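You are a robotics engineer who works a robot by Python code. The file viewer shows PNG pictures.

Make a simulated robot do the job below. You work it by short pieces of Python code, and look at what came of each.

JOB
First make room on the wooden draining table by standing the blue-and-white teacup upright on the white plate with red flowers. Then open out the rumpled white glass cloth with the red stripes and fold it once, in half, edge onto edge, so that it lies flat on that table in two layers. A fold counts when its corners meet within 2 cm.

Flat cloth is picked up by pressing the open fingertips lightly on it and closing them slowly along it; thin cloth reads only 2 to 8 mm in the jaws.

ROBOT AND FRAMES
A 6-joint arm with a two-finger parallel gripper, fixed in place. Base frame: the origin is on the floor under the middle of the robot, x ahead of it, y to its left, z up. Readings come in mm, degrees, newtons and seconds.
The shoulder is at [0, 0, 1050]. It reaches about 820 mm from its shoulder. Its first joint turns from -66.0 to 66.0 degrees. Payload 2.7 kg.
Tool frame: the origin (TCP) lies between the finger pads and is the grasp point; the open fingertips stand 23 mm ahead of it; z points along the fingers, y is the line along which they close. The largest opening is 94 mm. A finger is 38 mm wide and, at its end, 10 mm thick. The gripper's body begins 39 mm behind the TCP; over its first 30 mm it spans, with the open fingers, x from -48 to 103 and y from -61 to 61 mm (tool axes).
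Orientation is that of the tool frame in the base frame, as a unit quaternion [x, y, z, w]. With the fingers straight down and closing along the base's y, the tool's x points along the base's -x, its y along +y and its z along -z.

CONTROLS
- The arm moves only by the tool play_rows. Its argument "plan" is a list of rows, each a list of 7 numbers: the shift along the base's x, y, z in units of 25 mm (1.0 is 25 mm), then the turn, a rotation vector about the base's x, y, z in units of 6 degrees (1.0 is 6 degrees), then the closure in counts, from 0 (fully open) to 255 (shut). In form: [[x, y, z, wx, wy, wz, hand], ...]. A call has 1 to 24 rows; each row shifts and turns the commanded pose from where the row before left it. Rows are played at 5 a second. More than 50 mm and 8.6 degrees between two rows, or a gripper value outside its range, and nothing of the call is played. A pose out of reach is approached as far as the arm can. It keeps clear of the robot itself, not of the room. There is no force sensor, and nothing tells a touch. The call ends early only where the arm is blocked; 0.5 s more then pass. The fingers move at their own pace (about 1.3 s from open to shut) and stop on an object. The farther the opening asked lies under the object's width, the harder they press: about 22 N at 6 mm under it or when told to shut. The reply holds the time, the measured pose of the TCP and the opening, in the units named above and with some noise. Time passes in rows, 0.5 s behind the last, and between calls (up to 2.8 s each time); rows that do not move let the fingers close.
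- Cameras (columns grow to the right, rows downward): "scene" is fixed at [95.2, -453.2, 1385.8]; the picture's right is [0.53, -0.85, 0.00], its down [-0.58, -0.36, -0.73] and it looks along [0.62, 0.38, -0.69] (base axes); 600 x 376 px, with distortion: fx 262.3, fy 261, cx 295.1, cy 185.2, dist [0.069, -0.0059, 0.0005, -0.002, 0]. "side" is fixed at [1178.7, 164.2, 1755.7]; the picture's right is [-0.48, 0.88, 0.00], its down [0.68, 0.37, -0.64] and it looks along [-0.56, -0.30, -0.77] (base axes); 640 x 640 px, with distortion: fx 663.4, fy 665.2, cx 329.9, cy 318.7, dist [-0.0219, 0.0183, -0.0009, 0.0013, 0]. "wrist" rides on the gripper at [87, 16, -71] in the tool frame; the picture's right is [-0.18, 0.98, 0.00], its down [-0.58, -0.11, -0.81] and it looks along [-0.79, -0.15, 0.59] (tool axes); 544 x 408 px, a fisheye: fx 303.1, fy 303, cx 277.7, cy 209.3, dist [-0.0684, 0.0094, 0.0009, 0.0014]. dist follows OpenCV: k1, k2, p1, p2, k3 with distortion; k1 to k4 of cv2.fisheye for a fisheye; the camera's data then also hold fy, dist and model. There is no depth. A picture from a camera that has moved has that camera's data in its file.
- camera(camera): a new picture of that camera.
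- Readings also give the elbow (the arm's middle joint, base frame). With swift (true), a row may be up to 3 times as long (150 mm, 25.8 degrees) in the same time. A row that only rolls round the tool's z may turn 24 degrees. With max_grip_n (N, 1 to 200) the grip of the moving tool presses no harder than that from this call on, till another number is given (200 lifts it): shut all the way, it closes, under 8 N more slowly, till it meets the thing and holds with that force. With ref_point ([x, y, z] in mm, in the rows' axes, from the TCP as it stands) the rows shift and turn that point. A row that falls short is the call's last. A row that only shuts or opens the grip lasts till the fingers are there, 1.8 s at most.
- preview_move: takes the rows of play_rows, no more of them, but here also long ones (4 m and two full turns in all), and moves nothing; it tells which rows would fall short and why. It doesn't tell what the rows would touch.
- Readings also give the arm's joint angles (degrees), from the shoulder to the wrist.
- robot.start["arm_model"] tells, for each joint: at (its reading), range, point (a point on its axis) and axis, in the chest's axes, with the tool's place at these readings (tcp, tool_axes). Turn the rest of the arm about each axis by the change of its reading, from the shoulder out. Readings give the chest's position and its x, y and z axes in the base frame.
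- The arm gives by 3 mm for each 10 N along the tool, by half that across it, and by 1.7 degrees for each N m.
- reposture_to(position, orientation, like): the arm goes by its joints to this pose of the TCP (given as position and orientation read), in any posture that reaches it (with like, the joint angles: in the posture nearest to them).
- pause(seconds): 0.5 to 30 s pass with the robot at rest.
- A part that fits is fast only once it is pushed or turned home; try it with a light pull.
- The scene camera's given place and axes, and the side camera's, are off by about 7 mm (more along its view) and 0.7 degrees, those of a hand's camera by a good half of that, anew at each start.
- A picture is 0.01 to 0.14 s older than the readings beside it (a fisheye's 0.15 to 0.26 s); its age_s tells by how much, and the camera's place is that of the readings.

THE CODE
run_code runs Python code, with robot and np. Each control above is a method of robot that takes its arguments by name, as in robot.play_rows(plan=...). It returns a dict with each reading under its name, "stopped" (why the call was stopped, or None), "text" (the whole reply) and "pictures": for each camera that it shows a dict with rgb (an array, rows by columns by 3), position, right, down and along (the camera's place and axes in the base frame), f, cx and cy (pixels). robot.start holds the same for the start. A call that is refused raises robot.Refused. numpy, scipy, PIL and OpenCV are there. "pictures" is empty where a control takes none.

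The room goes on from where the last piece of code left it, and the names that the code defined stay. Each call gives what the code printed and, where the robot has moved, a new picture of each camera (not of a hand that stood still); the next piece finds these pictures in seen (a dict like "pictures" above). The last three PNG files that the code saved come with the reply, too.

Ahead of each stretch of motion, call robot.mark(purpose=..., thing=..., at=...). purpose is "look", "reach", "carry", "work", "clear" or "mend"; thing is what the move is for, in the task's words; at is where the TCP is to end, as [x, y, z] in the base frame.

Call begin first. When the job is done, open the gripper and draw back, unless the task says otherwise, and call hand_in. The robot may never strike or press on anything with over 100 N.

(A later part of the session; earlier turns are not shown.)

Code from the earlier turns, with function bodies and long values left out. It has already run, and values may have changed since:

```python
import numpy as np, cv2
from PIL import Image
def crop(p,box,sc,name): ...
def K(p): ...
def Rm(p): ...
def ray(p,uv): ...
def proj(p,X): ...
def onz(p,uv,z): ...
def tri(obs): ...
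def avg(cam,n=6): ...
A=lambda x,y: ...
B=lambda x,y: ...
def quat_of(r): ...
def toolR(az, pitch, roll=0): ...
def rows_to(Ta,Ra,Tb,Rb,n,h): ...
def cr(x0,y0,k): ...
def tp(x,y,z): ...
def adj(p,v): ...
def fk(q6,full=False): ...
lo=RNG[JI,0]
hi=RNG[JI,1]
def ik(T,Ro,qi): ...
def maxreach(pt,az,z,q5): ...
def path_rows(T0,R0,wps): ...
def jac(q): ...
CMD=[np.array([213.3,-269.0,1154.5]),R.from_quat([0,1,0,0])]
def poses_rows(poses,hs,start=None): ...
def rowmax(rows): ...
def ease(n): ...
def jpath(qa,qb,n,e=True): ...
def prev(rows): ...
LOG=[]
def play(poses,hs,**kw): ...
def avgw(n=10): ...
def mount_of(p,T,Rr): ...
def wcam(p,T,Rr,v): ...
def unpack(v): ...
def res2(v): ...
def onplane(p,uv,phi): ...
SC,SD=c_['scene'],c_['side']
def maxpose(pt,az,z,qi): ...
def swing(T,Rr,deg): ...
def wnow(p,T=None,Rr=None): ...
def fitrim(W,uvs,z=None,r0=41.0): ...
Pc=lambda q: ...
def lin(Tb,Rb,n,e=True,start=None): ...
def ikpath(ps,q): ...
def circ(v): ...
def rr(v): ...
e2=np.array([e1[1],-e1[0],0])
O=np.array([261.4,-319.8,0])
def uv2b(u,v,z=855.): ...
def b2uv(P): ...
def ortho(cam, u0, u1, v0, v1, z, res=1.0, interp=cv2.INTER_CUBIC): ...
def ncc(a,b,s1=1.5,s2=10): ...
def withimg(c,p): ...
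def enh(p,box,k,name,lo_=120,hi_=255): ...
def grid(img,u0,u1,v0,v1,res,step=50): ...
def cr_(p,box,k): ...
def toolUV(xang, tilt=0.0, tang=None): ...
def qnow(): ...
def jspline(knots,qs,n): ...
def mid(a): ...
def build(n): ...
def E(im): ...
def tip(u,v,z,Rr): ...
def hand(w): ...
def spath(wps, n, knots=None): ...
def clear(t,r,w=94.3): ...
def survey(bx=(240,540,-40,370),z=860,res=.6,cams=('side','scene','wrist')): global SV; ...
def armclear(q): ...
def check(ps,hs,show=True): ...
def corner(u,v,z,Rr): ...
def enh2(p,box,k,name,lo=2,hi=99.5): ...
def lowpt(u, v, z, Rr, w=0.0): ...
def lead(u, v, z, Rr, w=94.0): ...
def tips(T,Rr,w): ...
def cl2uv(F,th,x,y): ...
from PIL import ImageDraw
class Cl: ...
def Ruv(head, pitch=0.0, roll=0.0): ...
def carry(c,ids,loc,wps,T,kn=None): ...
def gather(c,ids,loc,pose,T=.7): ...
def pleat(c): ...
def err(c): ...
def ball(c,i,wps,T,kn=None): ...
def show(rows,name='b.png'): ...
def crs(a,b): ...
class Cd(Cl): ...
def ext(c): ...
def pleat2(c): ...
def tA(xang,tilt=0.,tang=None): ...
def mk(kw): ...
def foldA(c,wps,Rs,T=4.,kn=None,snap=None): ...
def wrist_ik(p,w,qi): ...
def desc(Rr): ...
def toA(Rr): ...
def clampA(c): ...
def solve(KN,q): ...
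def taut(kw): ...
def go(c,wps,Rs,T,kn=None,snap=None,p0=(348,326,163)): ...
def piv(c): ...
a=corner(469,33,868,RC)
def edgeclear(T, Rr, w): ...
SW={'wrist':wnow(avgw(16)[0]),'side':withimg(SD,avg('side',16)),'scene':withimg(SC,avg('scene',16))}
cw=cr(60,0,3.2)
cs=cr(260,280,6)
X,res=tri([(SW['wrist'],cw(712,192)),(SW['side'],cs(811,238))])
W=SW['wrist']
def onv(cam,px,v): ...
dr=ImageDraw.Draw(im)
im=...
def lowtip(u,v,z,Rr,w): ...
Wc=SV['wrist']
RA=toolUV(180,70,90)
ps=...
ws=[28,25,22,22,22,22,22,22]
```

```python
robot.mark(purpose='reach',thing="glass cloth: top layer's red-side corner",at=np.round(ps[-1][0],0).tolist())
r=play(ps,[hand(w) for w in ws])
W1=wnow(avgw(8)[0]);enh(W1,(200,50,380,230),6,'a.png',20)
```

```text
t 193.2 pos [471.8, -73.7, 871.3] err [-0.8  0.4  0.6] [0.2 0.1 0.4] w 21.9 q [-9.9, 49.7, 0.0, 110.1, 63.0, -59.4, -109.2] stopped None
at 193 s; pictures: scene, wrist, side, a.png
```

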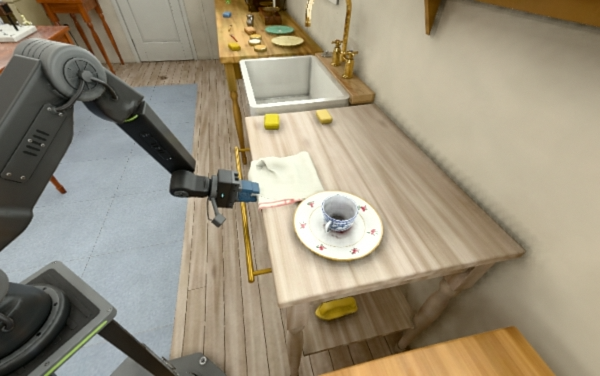

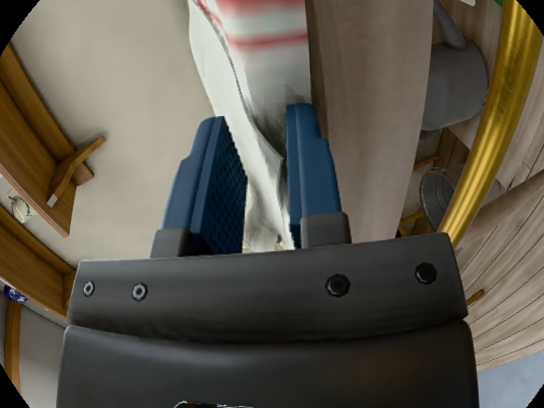

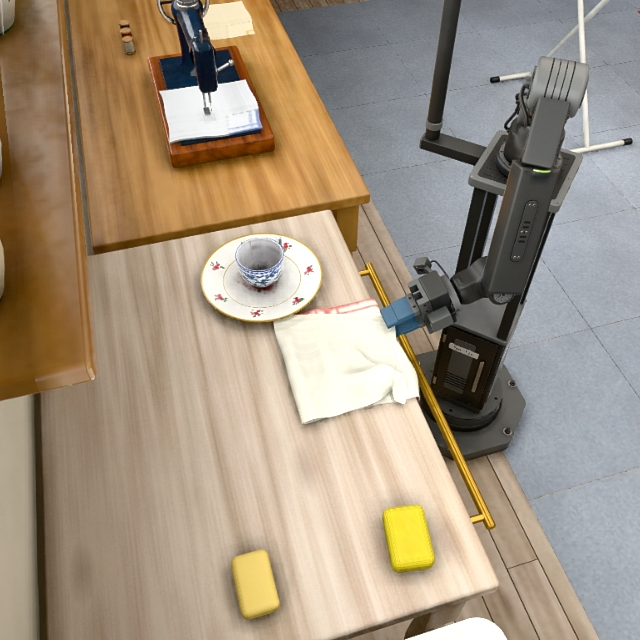

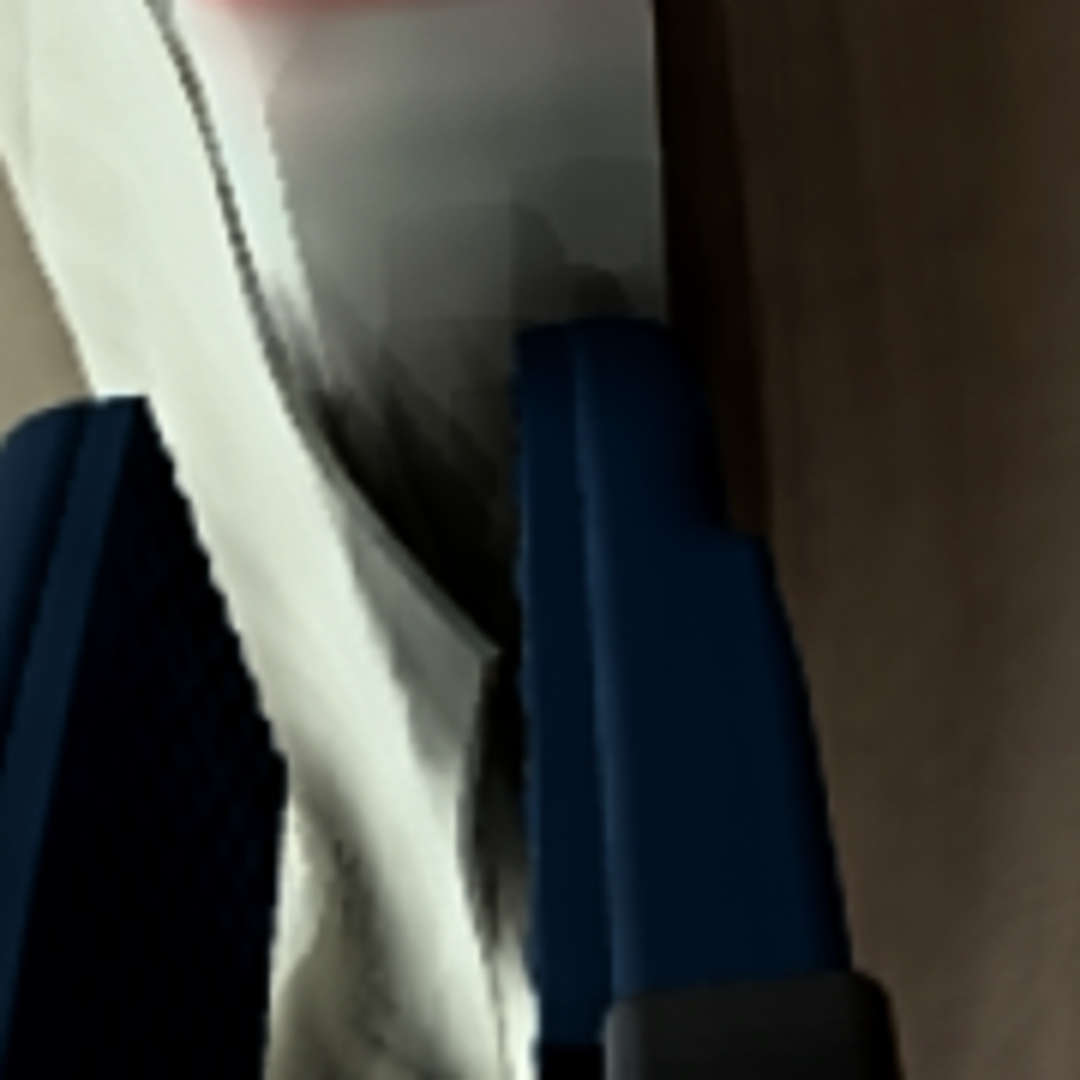

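```python
X,res=tri([(Wc,np.array([220+510/8,482/8])),(W1,np.array([200+498/6,50+652/6]))]);print(b2uv(X),res,CMD[1].inv().apply(X-CMD[0]))
r=play([tuple(CMD)],[255])
W2=wnow(avgw(8)[0]);enh(W2,(170,0,380,200),5,'a.png',20)
```

```text
[316.3 -20.6 859.4] [array([-1.6, -0.3]), array([1.9, 0.4])] [6.7 9.2 7.8]
t 194.1 pos [470.0, -73.4, 872.3] err [-2.6  0.7  1.6] [-0.   0.1 -0.1] w 5.9 q [-10.1, 49.5, 0.0, 110.1, 63.6, -59.4, -109.3] stopped None
at 194 s; pictures: scene, wrist, side, a.png
```

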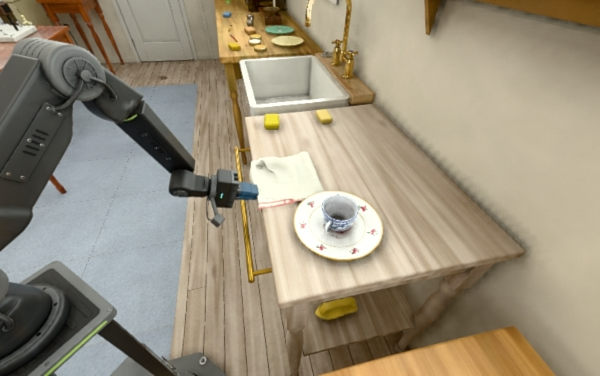

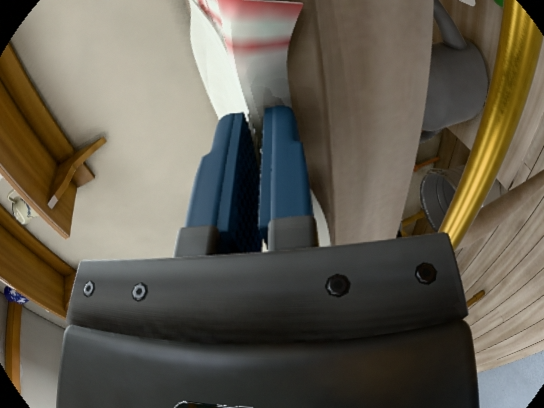

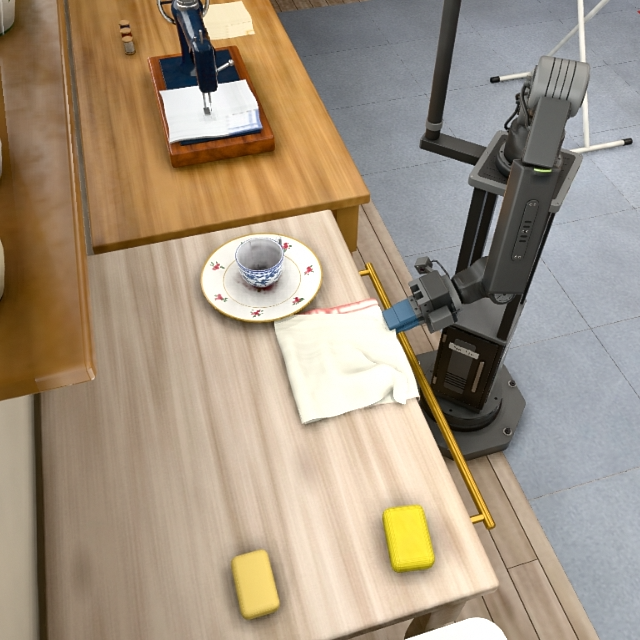

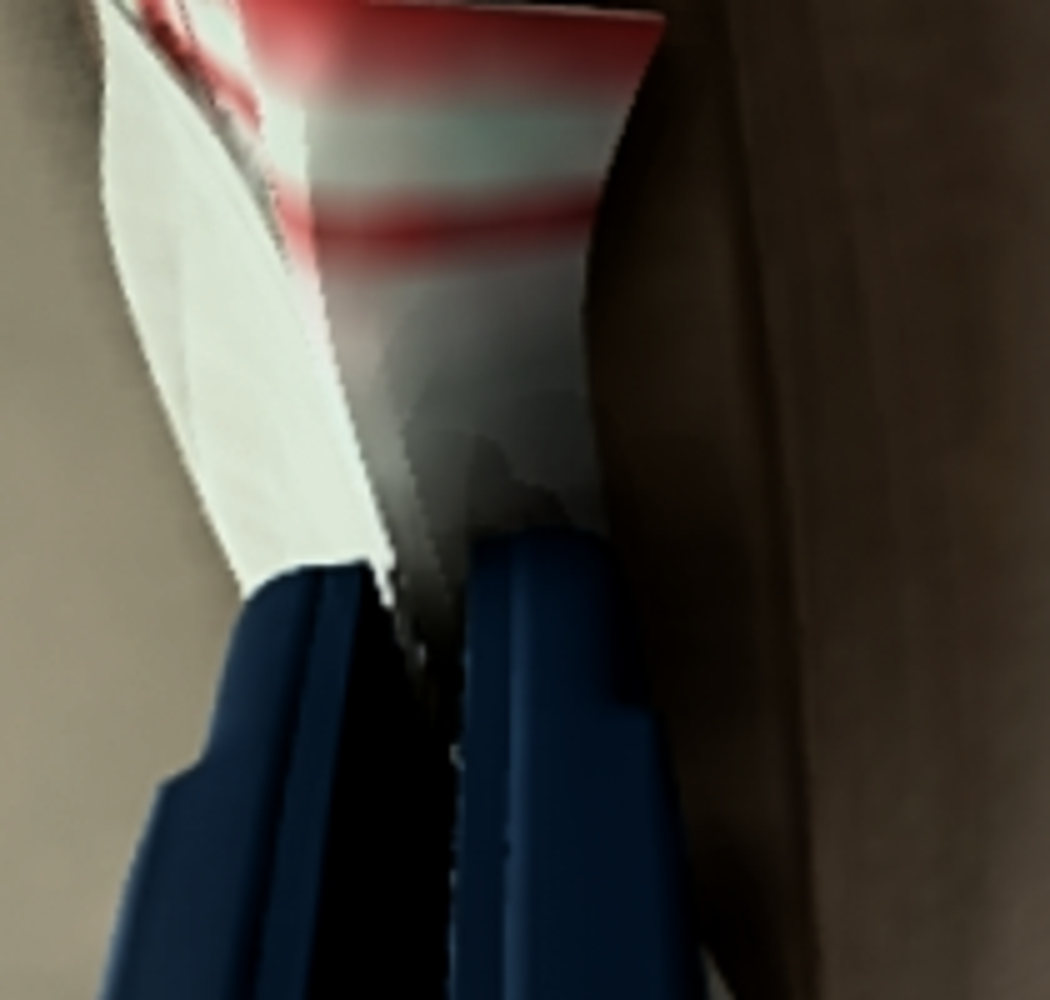

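```python
rs=[robot.camera(camera='wrist') for i in range(6)]
print(rs[-1]['text'][:600])
Tm=np.mean([x['position'] for x in rs],0);print([x['width'] for x in rs],b2uv(Tm)-b2uv(CMD[0]))
print(tips(Tm,CMD[1],5.9))
W2=wnow(avgw(8)[0],Tm)
a=W2['rgb'].astype(float);a=np.clip(a/160,0,1)**.6*255
crop({'rgb':a.astype(np.uint8)},(215,70,325,180),9,'a.png')
```

```text
taken
Traceback (most recent call last):
  File "code122", line 4, in <module>
    Tm=np.mean([x['position'] for x in rs],0);print([x['width'] for x in rs],b2uv(Tm)-b2uv(CMD[0]))
                ~^^^^^^^^^^^^
KeyError: 'position'
at 194 s; pictures: none, as the robot has not moved
```

```python
Tm=np.array(LOG[-1]['position'])
print(b2uv(Tm)-b2uv(CMD[0]), b2uv(np.array(LOG[-2]['position']))-b2uv(CMD[0]))
print(tips(Tm,CMD[1],5.9))
W2=wnow(avgw(12)[0],Tm)
print(W2['position'],avgw(8)[0]['position'],W1['position'])
a=W2['rgb'].astype(float);a=np.clip(a/160,0,1)**.6*255
crop({'rgb':a.astype(np.uint8)},(215,70,325,180),9,'a.png')
```

```text
[-1.3 -2.3  1.6] [-0.2 -0.8  0.6]
[[341.  -5. 867.]
 [303.  -5. 867.]
 [341.  -1. 877.]
 [303.  -1. 877.]
 [341.  -7. 862.]
 [303.  -7. 862.]
 [341. -10. 852.]
 [303. -10. 852.]]
[364.8 -79.9 876.7] [359.5 -81.2 880.4] [367.4 -80.6 875.1]
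at 194 s; pictures: a.png
```

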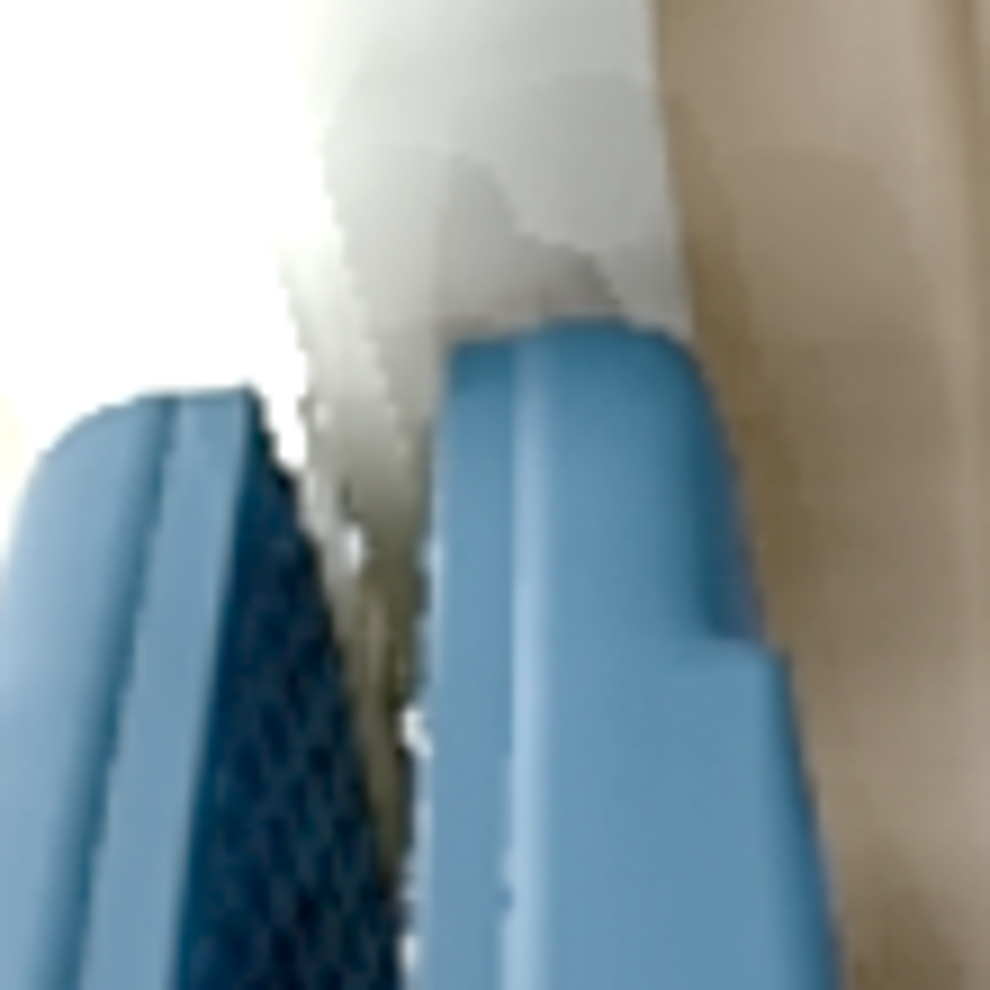

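```python
ps=[tip(323,-6,864.5,RA),tip(323,-6.5,866,RA),tip(323,-6.5,868,RA)]
ps+=lin(*tip(320,0,900,toolUV(178,68,88)),5,start=ps[-1])
print(check(ps,255,False))
robot.mark(purpose='work',thing="glass cloth: lay the top layer's red-side corner on the lower one",at=np.round(tip(272,-8,865,toolUV(163,70,73))[0],0).tolist())
r=play(ps,[255]*len(ps))
survey(bx=(230,530,-80,260),z=860,res=.55)
enh(SV['wrist'],(130,0,400,260),4,'b.png',40)
enh(SV['side'],(260,270,450,440),6,'c.png',120)
```

```text
[8.2 0.7] every row is in reach min clear (tips, body, cup, arm-cup, arm-table) [ -1.9 -30.5 181.  232.   -1. ]
True
t 196.0 pos [471.3, -78.6, 908.2] err [-1.1  0.7 -0.4] [ 0.1 -0.3 -0.2] w 2.6 q [-8.4, 41.9, 0.0, 113.2, 63.2, -54.6, -113.6] stopped None
at 196 s; pictures: scene, wrist, side, a.png, b.png, c.png
```

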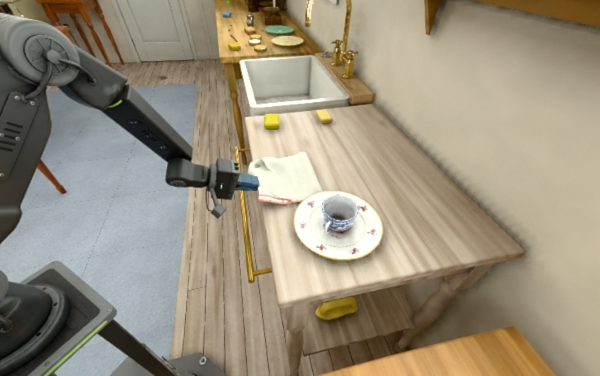

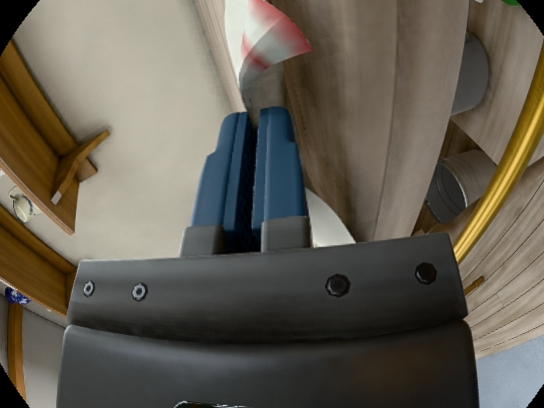

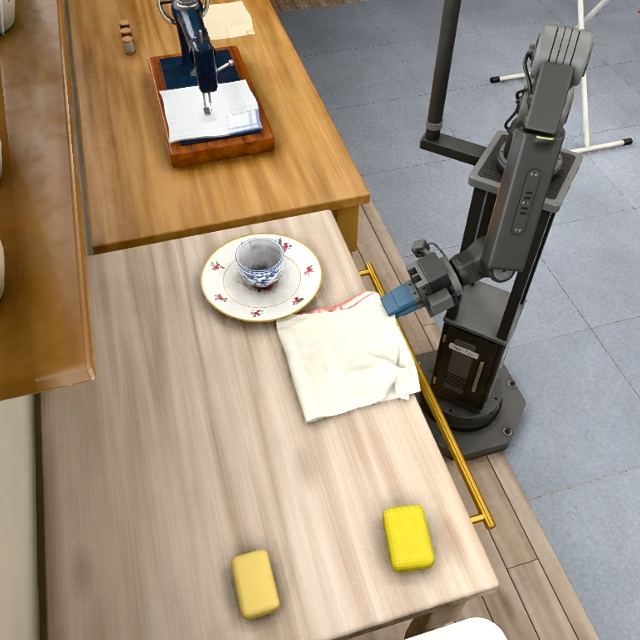

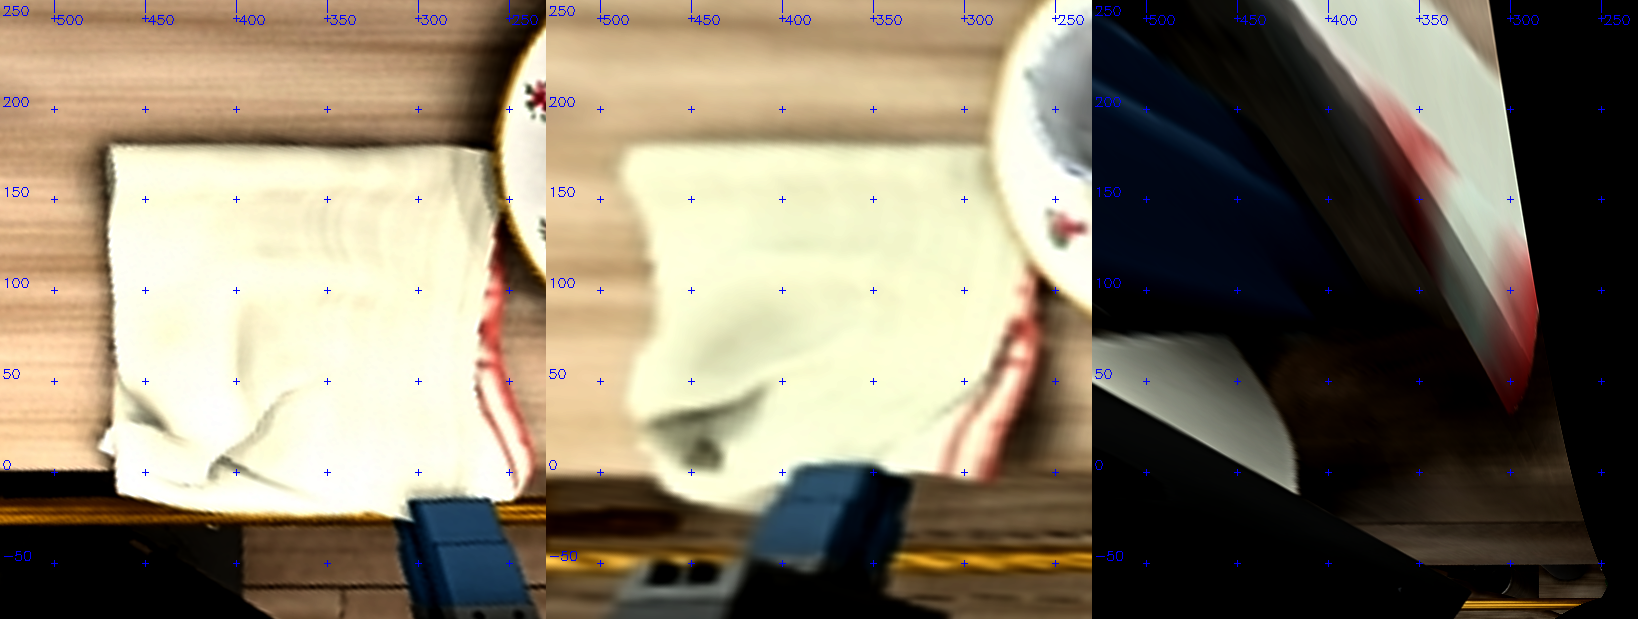

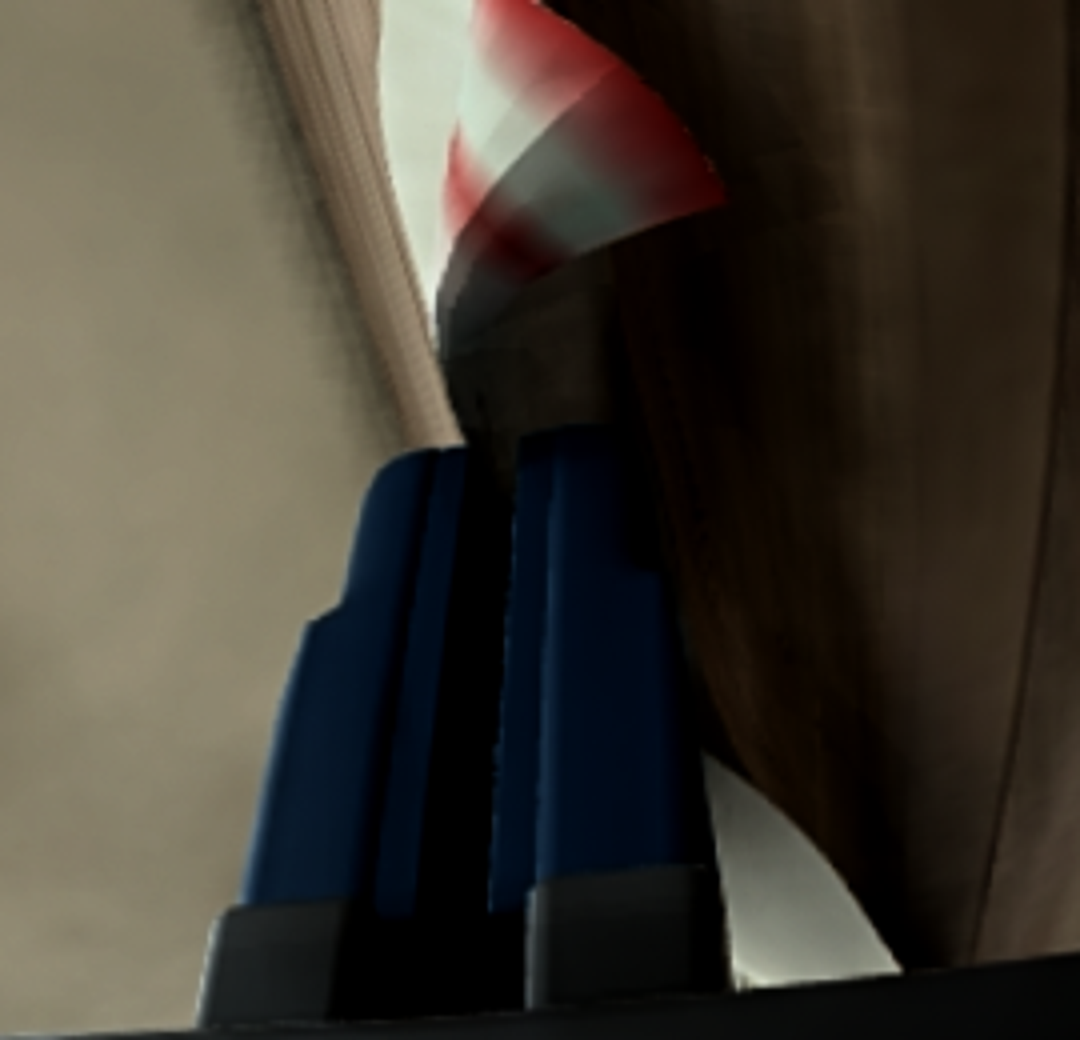

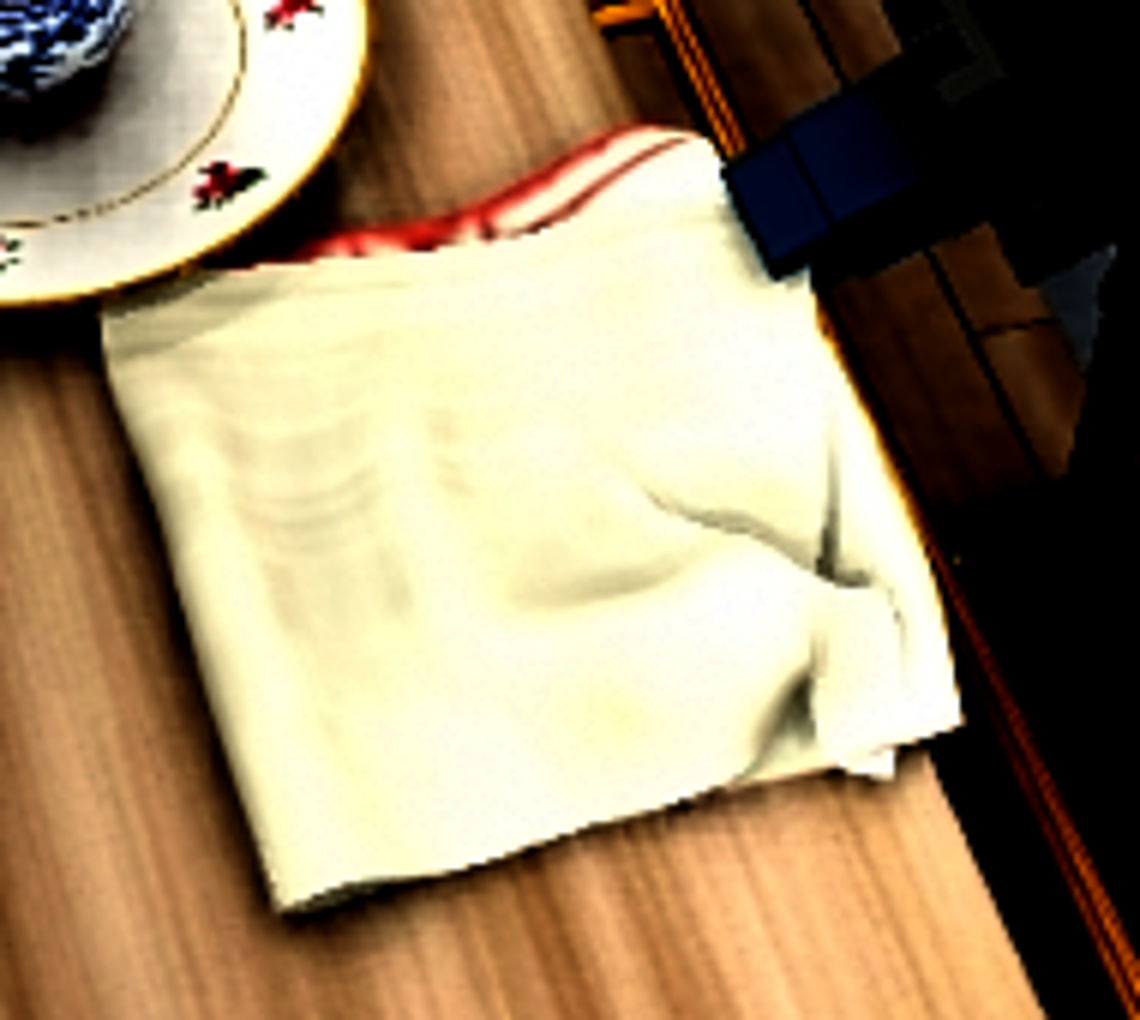

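```python
RB=toolUV(179,76,89)
ps=spath([tip(320.5,-7,889,toolUV(178.5,72,88.5)),tip(321,-10,879,RB)],4,[0,.5,1])
print(check(ps,255,False),edgeclear(*ps[-1],16))
robot.mark(purpose='mend',thing="glass cloth: let the nipped lower layer drop",at=np.round(ps[-1][0],0).tolist())
r=play(ps+[ps[-1]],[255]*len(ps)+[hand(15)])
survey(bx=(230,530,-80,260),z=860,res=.55)
a=SV['wrist']['rgb'].astype(float);a=np.clip(a/230,0,1)**.7*255
crop({'rgb':a.astype(np.uint8)},(160,0,380,250),4,'b.png')
enh(SV['side'],(260,270,450,440),6,'c.png',120)
```

```text
[7.7 2. ] every row is in reach min clear (tips, body, cup, arm-cup, arm-table) [ 12.3 -24.1 185.  236.    3. ]
True (16, 86, 53)
t 197.5 pos [463.8, -69.3, 885.2] err [-1.8  1.2  0.6] [ 0.  -0.2  0.1] w 14.9 q [-11.5, 49.7, 0.0, 112.6, 60.6, -66.6, -105.7] stopped None
at 198 s; pictures: scene, wrist, side, a.png, b.png, c.png
```

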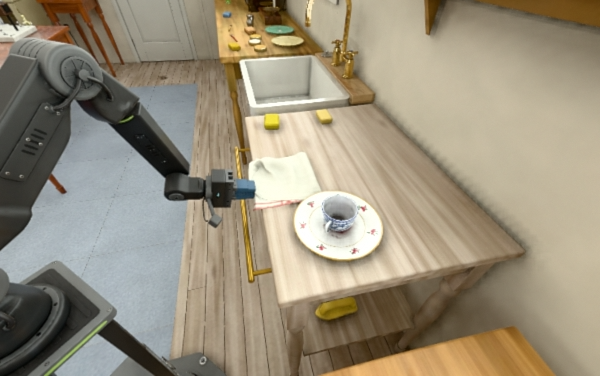

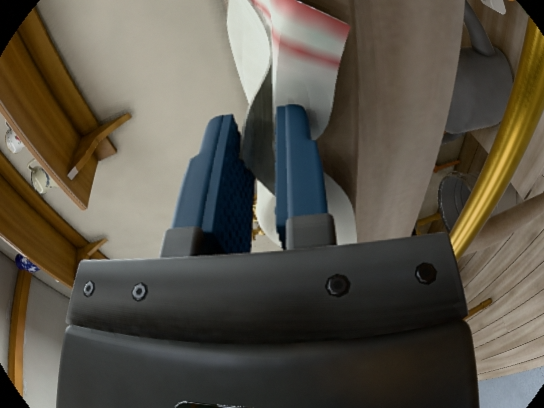

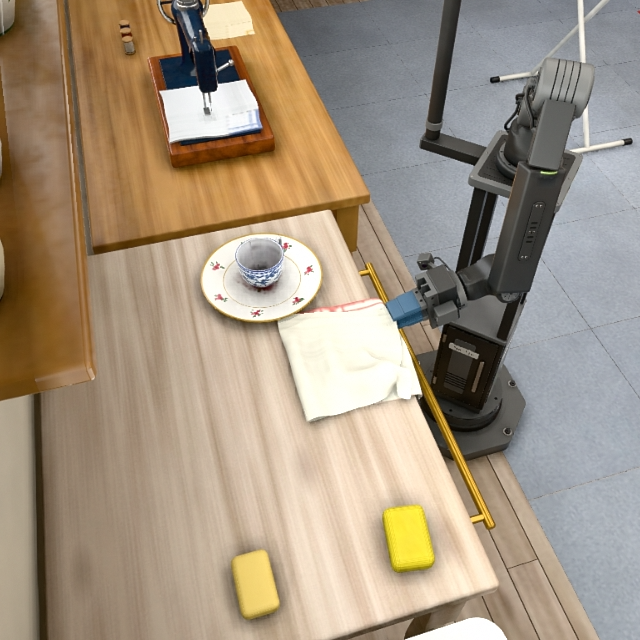

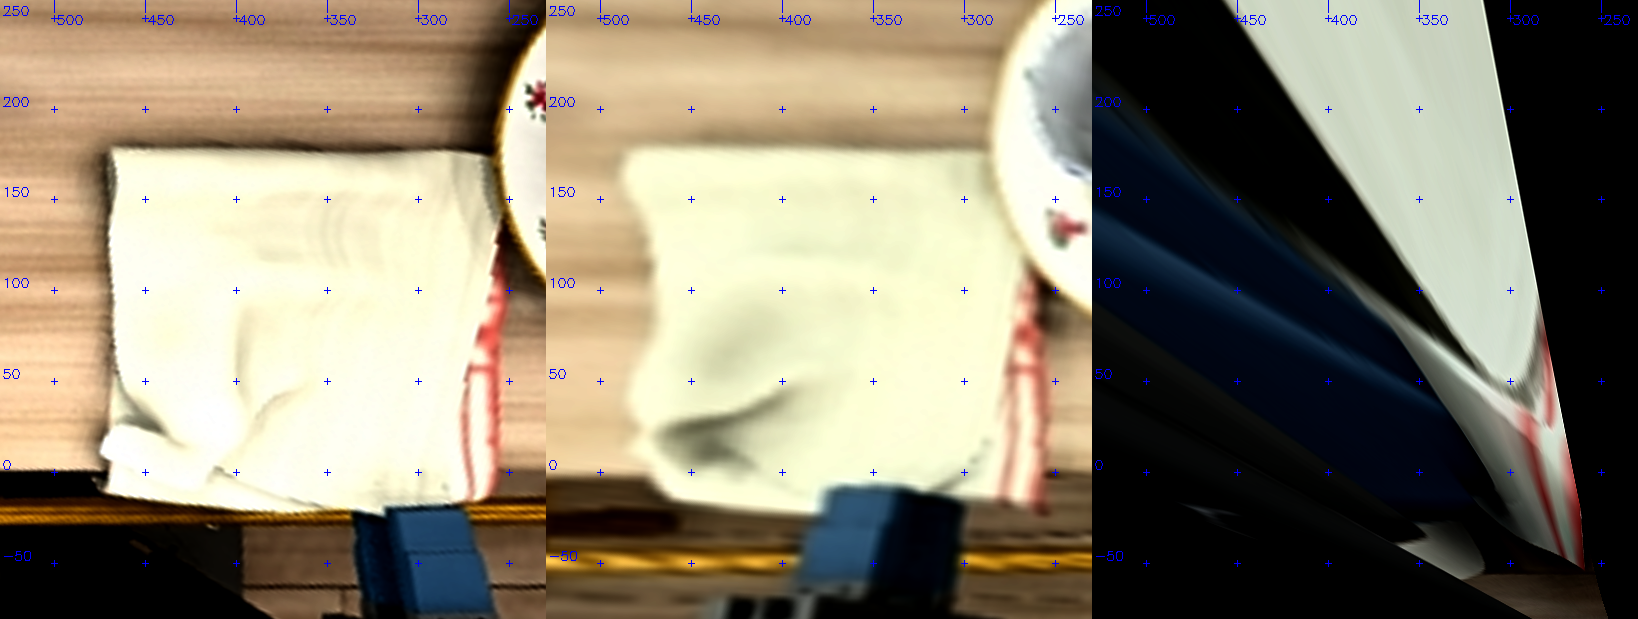

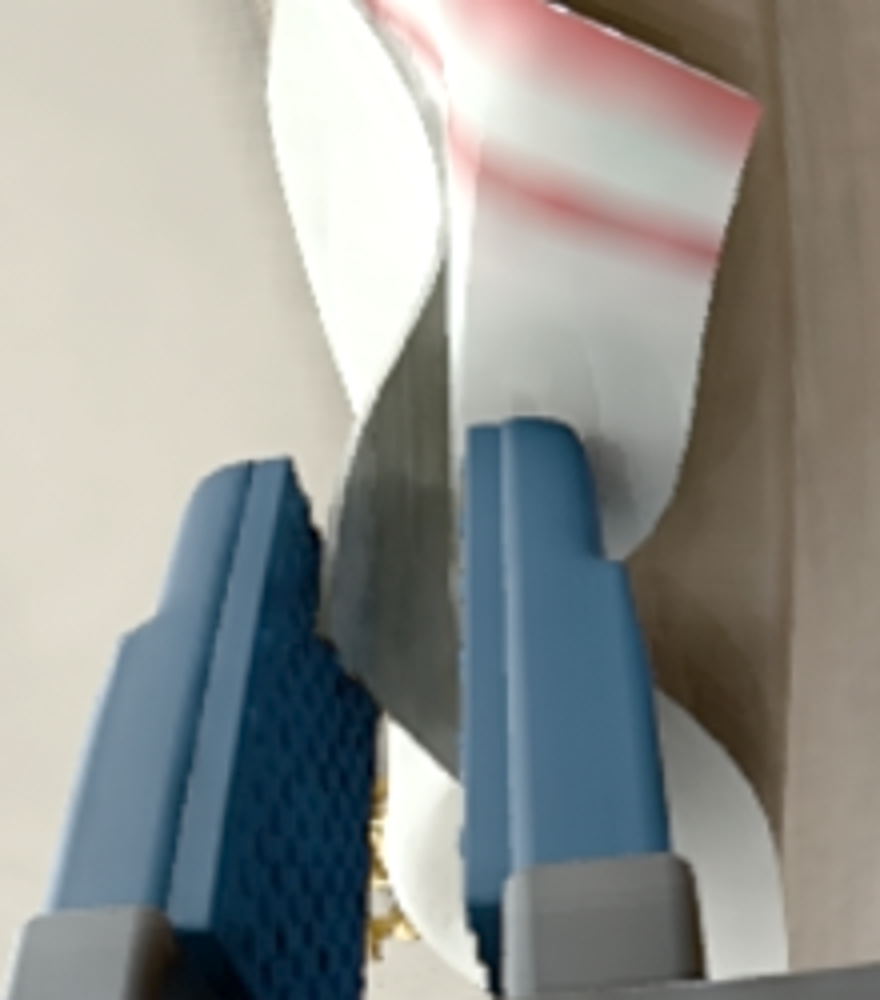

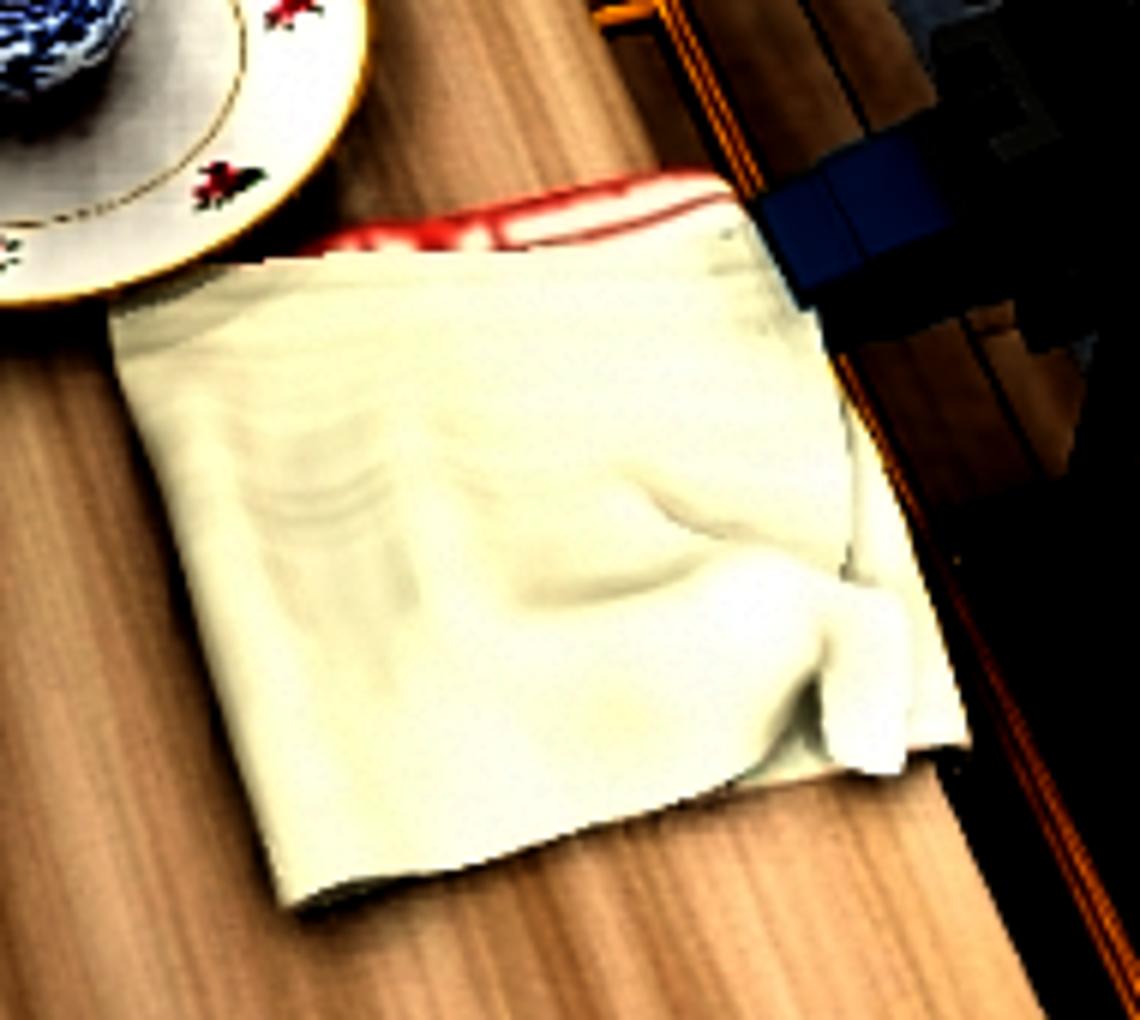

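```python
Tm=np.array(LOG[-1]['position']);W3=wnow(avgw(12)[0],Tm)
a=W3['rgb'].astype(float);a=np.clip(a/240,0,1)**.8*255
im=Image.fromarray(a.astype(np.uint8)).crop((200,0,370,210)).resize((170*6,210*6),Image.BICUBIC)
from PIL import ImageDraw
d=ImageDraw.Draw(im)
def dl(P,c):
    p=(proj(W3,P)+.5-[200,0])*6
    d.line([tuple(x) for x in p],fill=c,width=1)
us=np.linspace(255,480,46)
dl(np.array([uv2b(u,1,857) for u in us]),(255,0,0))
dl(np.array([uv2b(u,-3,861) for u in us]),(0,160,0))
dl(np.array([uv2b(u,-10,872) for u in us]),(0,0,255))
dl(np.array([uv2b(u,-10,835) for u in us]),(255,0,255))
for sy in(-1,1): dl(Tm+CMD[1].apply([[19,sy*7.5,-10],[19,sy*7.5,23],[-19,sy*7.5,23],[-19,sy*7.5,-10]]),(255,255,0))
im.save('a.png')
print(tips(Tm,CMD[1],15))
for px in [(242.5,160),(350,26),(330,120),(272,20),(274,60),(276,100)]:
    print(px,[onv(W3,np.array(px,float),v).tolist() for v in(-20,-10,-3)])
```

```text
[[340. -11. 887.]
 [302. -10. 887.]
 [340.  -8. 897.]
 [302.  -8. 897.]
 [340. -14. 872.]
 [302. -14. 872.]
 [340. -17. 863.]
 [302. -16. 863.]]
(242.5, 160) [[316.4, -20.0, 888.9], [325.6, -10.0, 889.7], [332.1, -3.0, 890.2]]
(350, 26) [[273.2, -20.0, 844.3], [277.2, -10.0, 839.7], [280.0, -3.0, 836.5]]
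(330, 120) [[309.4, -20.0, 854.0], [317.8, -10.0, 850.6], [323.7, -3.0, 848.2]]
(272, 20) [[266.6, -20.0, 867.9], [269.8, -10.0, 866.1], [272.0, -3.0, 864.9]]
(274, 60) [[280.0, -20.0, 869.8], [284.8, -10.0, 868.3], [288.2, -3.0, 867.2]]
(276, 100) [[294.8, -20.0, 871.9], [301.4, -10.0, 870.6], [306.1, -3.0, 869.8]]
at 198 s; pictures: a.png
```

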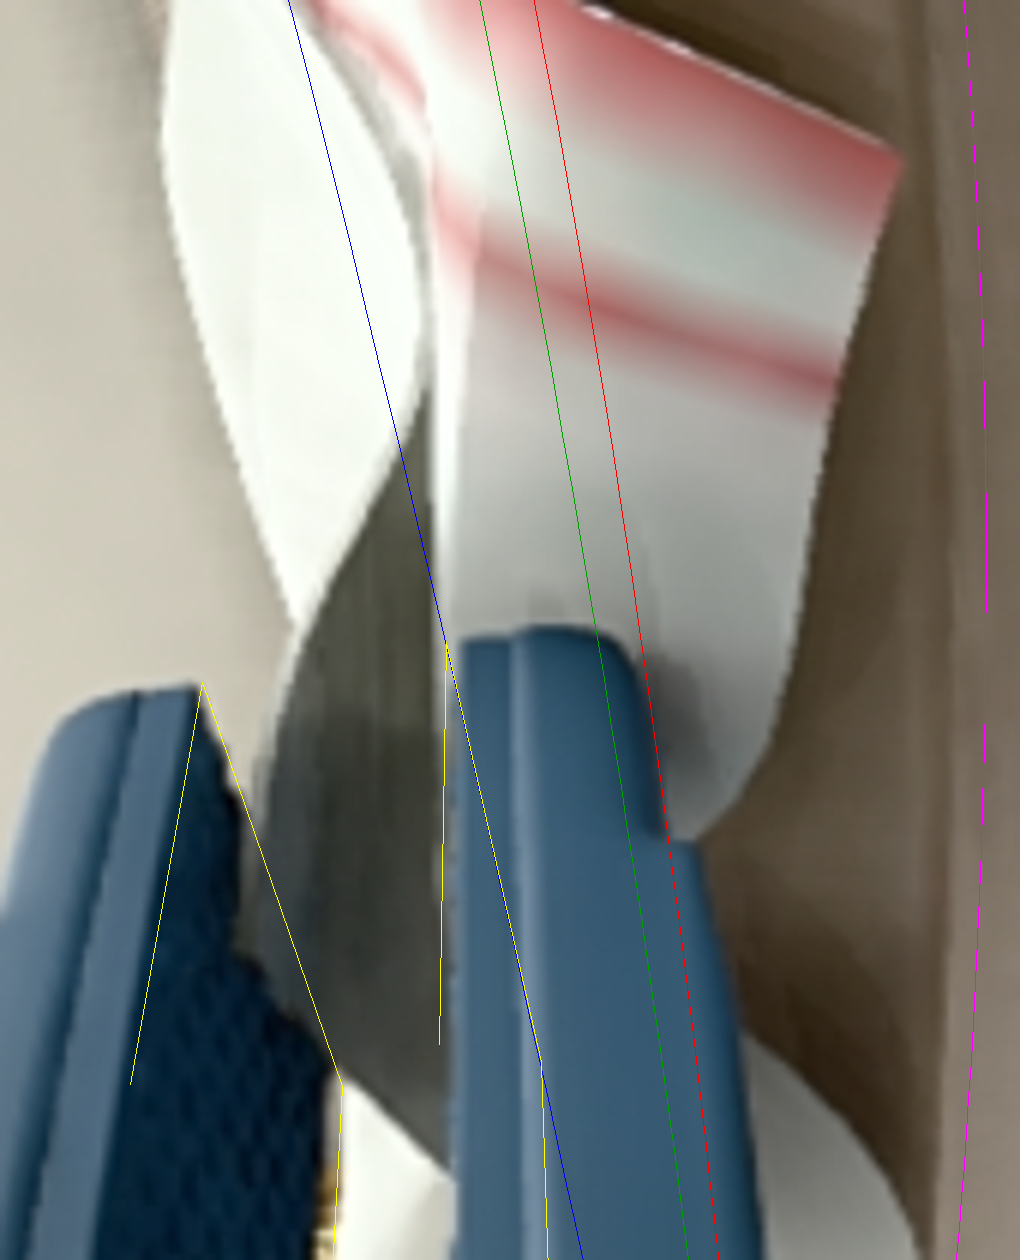

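```python
ps=spath([lowtip(321,-14.5,865,RB,15),lowtip(322,-14.5,854,RB,15)],4,[0,.5,1])
print(check(ps,hand(15),False),edgeclear(*ps[-1],16))
robot.mark(purpose='mend',thing="glass cloth: take the top layer's corner alone",at=np.round(ps[-1][0],0).tolist())
r=play(ps,[hand(15)]*len(ps))
def wview(w,box=(200,0,370,210),k=6,name='a.png'):
    global W3
    Tm=np.array(LOG[-1]['position']);W3=wnow(avgw(12)[0],Tm)
    a=W3['rgb'].astype(float);a=np.clip(a/240,0,1)**.8*255
    im=Image.fromarray(a.astype(np.uint8)).crop(box).resize(((box[2]-box[0])*k,(box[3]-box[1])*k),Image.BICUBIC)
    d=ImageDraw.Draw(im)
    def dl(P,c):
        p=(proj(W3,P)+.5-box[:2])*k
        d.line([tuple(x) for x in p],fill=c,width=1)
    us=np.linspace(255,480,46)
    dl(np.array([uv2b(u,1,857) for u in us]),(255,0,0))
    for sy in(-1,1): dl(Tm+CMD[1].apply([[19,sy*w/2,-10],[19,sy*w/2,23],[-19,sy*w/2,23],[-19,sy*w/2,-10]]),(255,255,0))
    im.save(name);print(tips(Tm,CMD[1],w).tolist())
wview(15)
enh(withimg(SD,avg('side',8)),(260,270,450,440),6,'c.png',120)
```

```text
[6.1 0. ] every row is in reach min clear (tips, body, cup, arm-cup, arm-table) [-12.7 -41.9 191.  247.  -15. ]
True (15, 85, 41)
t 198.8 pos [463.7, -67.2, 867.1] err [-0.7  0.7  0.3] [ 0.  -0.2  0.1] w 14.9 q [-12.0, 52.9, 0.0, 111.3, 60.4, -67.6, -104.1] stopped None
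[[341.0, -12.0, 869.0], [303.0, -12.0, 869.0], [341.0, -10.0, 879.0], [303.0, -9.0, 879.0], [341.0, -16.0, 854.0], [303.0, -15.0, 854.0], [341.0, -18.0, 845.0], [303.0, -18.0, 845.0]]
at 199 s; pictures: scene, wrist, side, a.png, c.png
```

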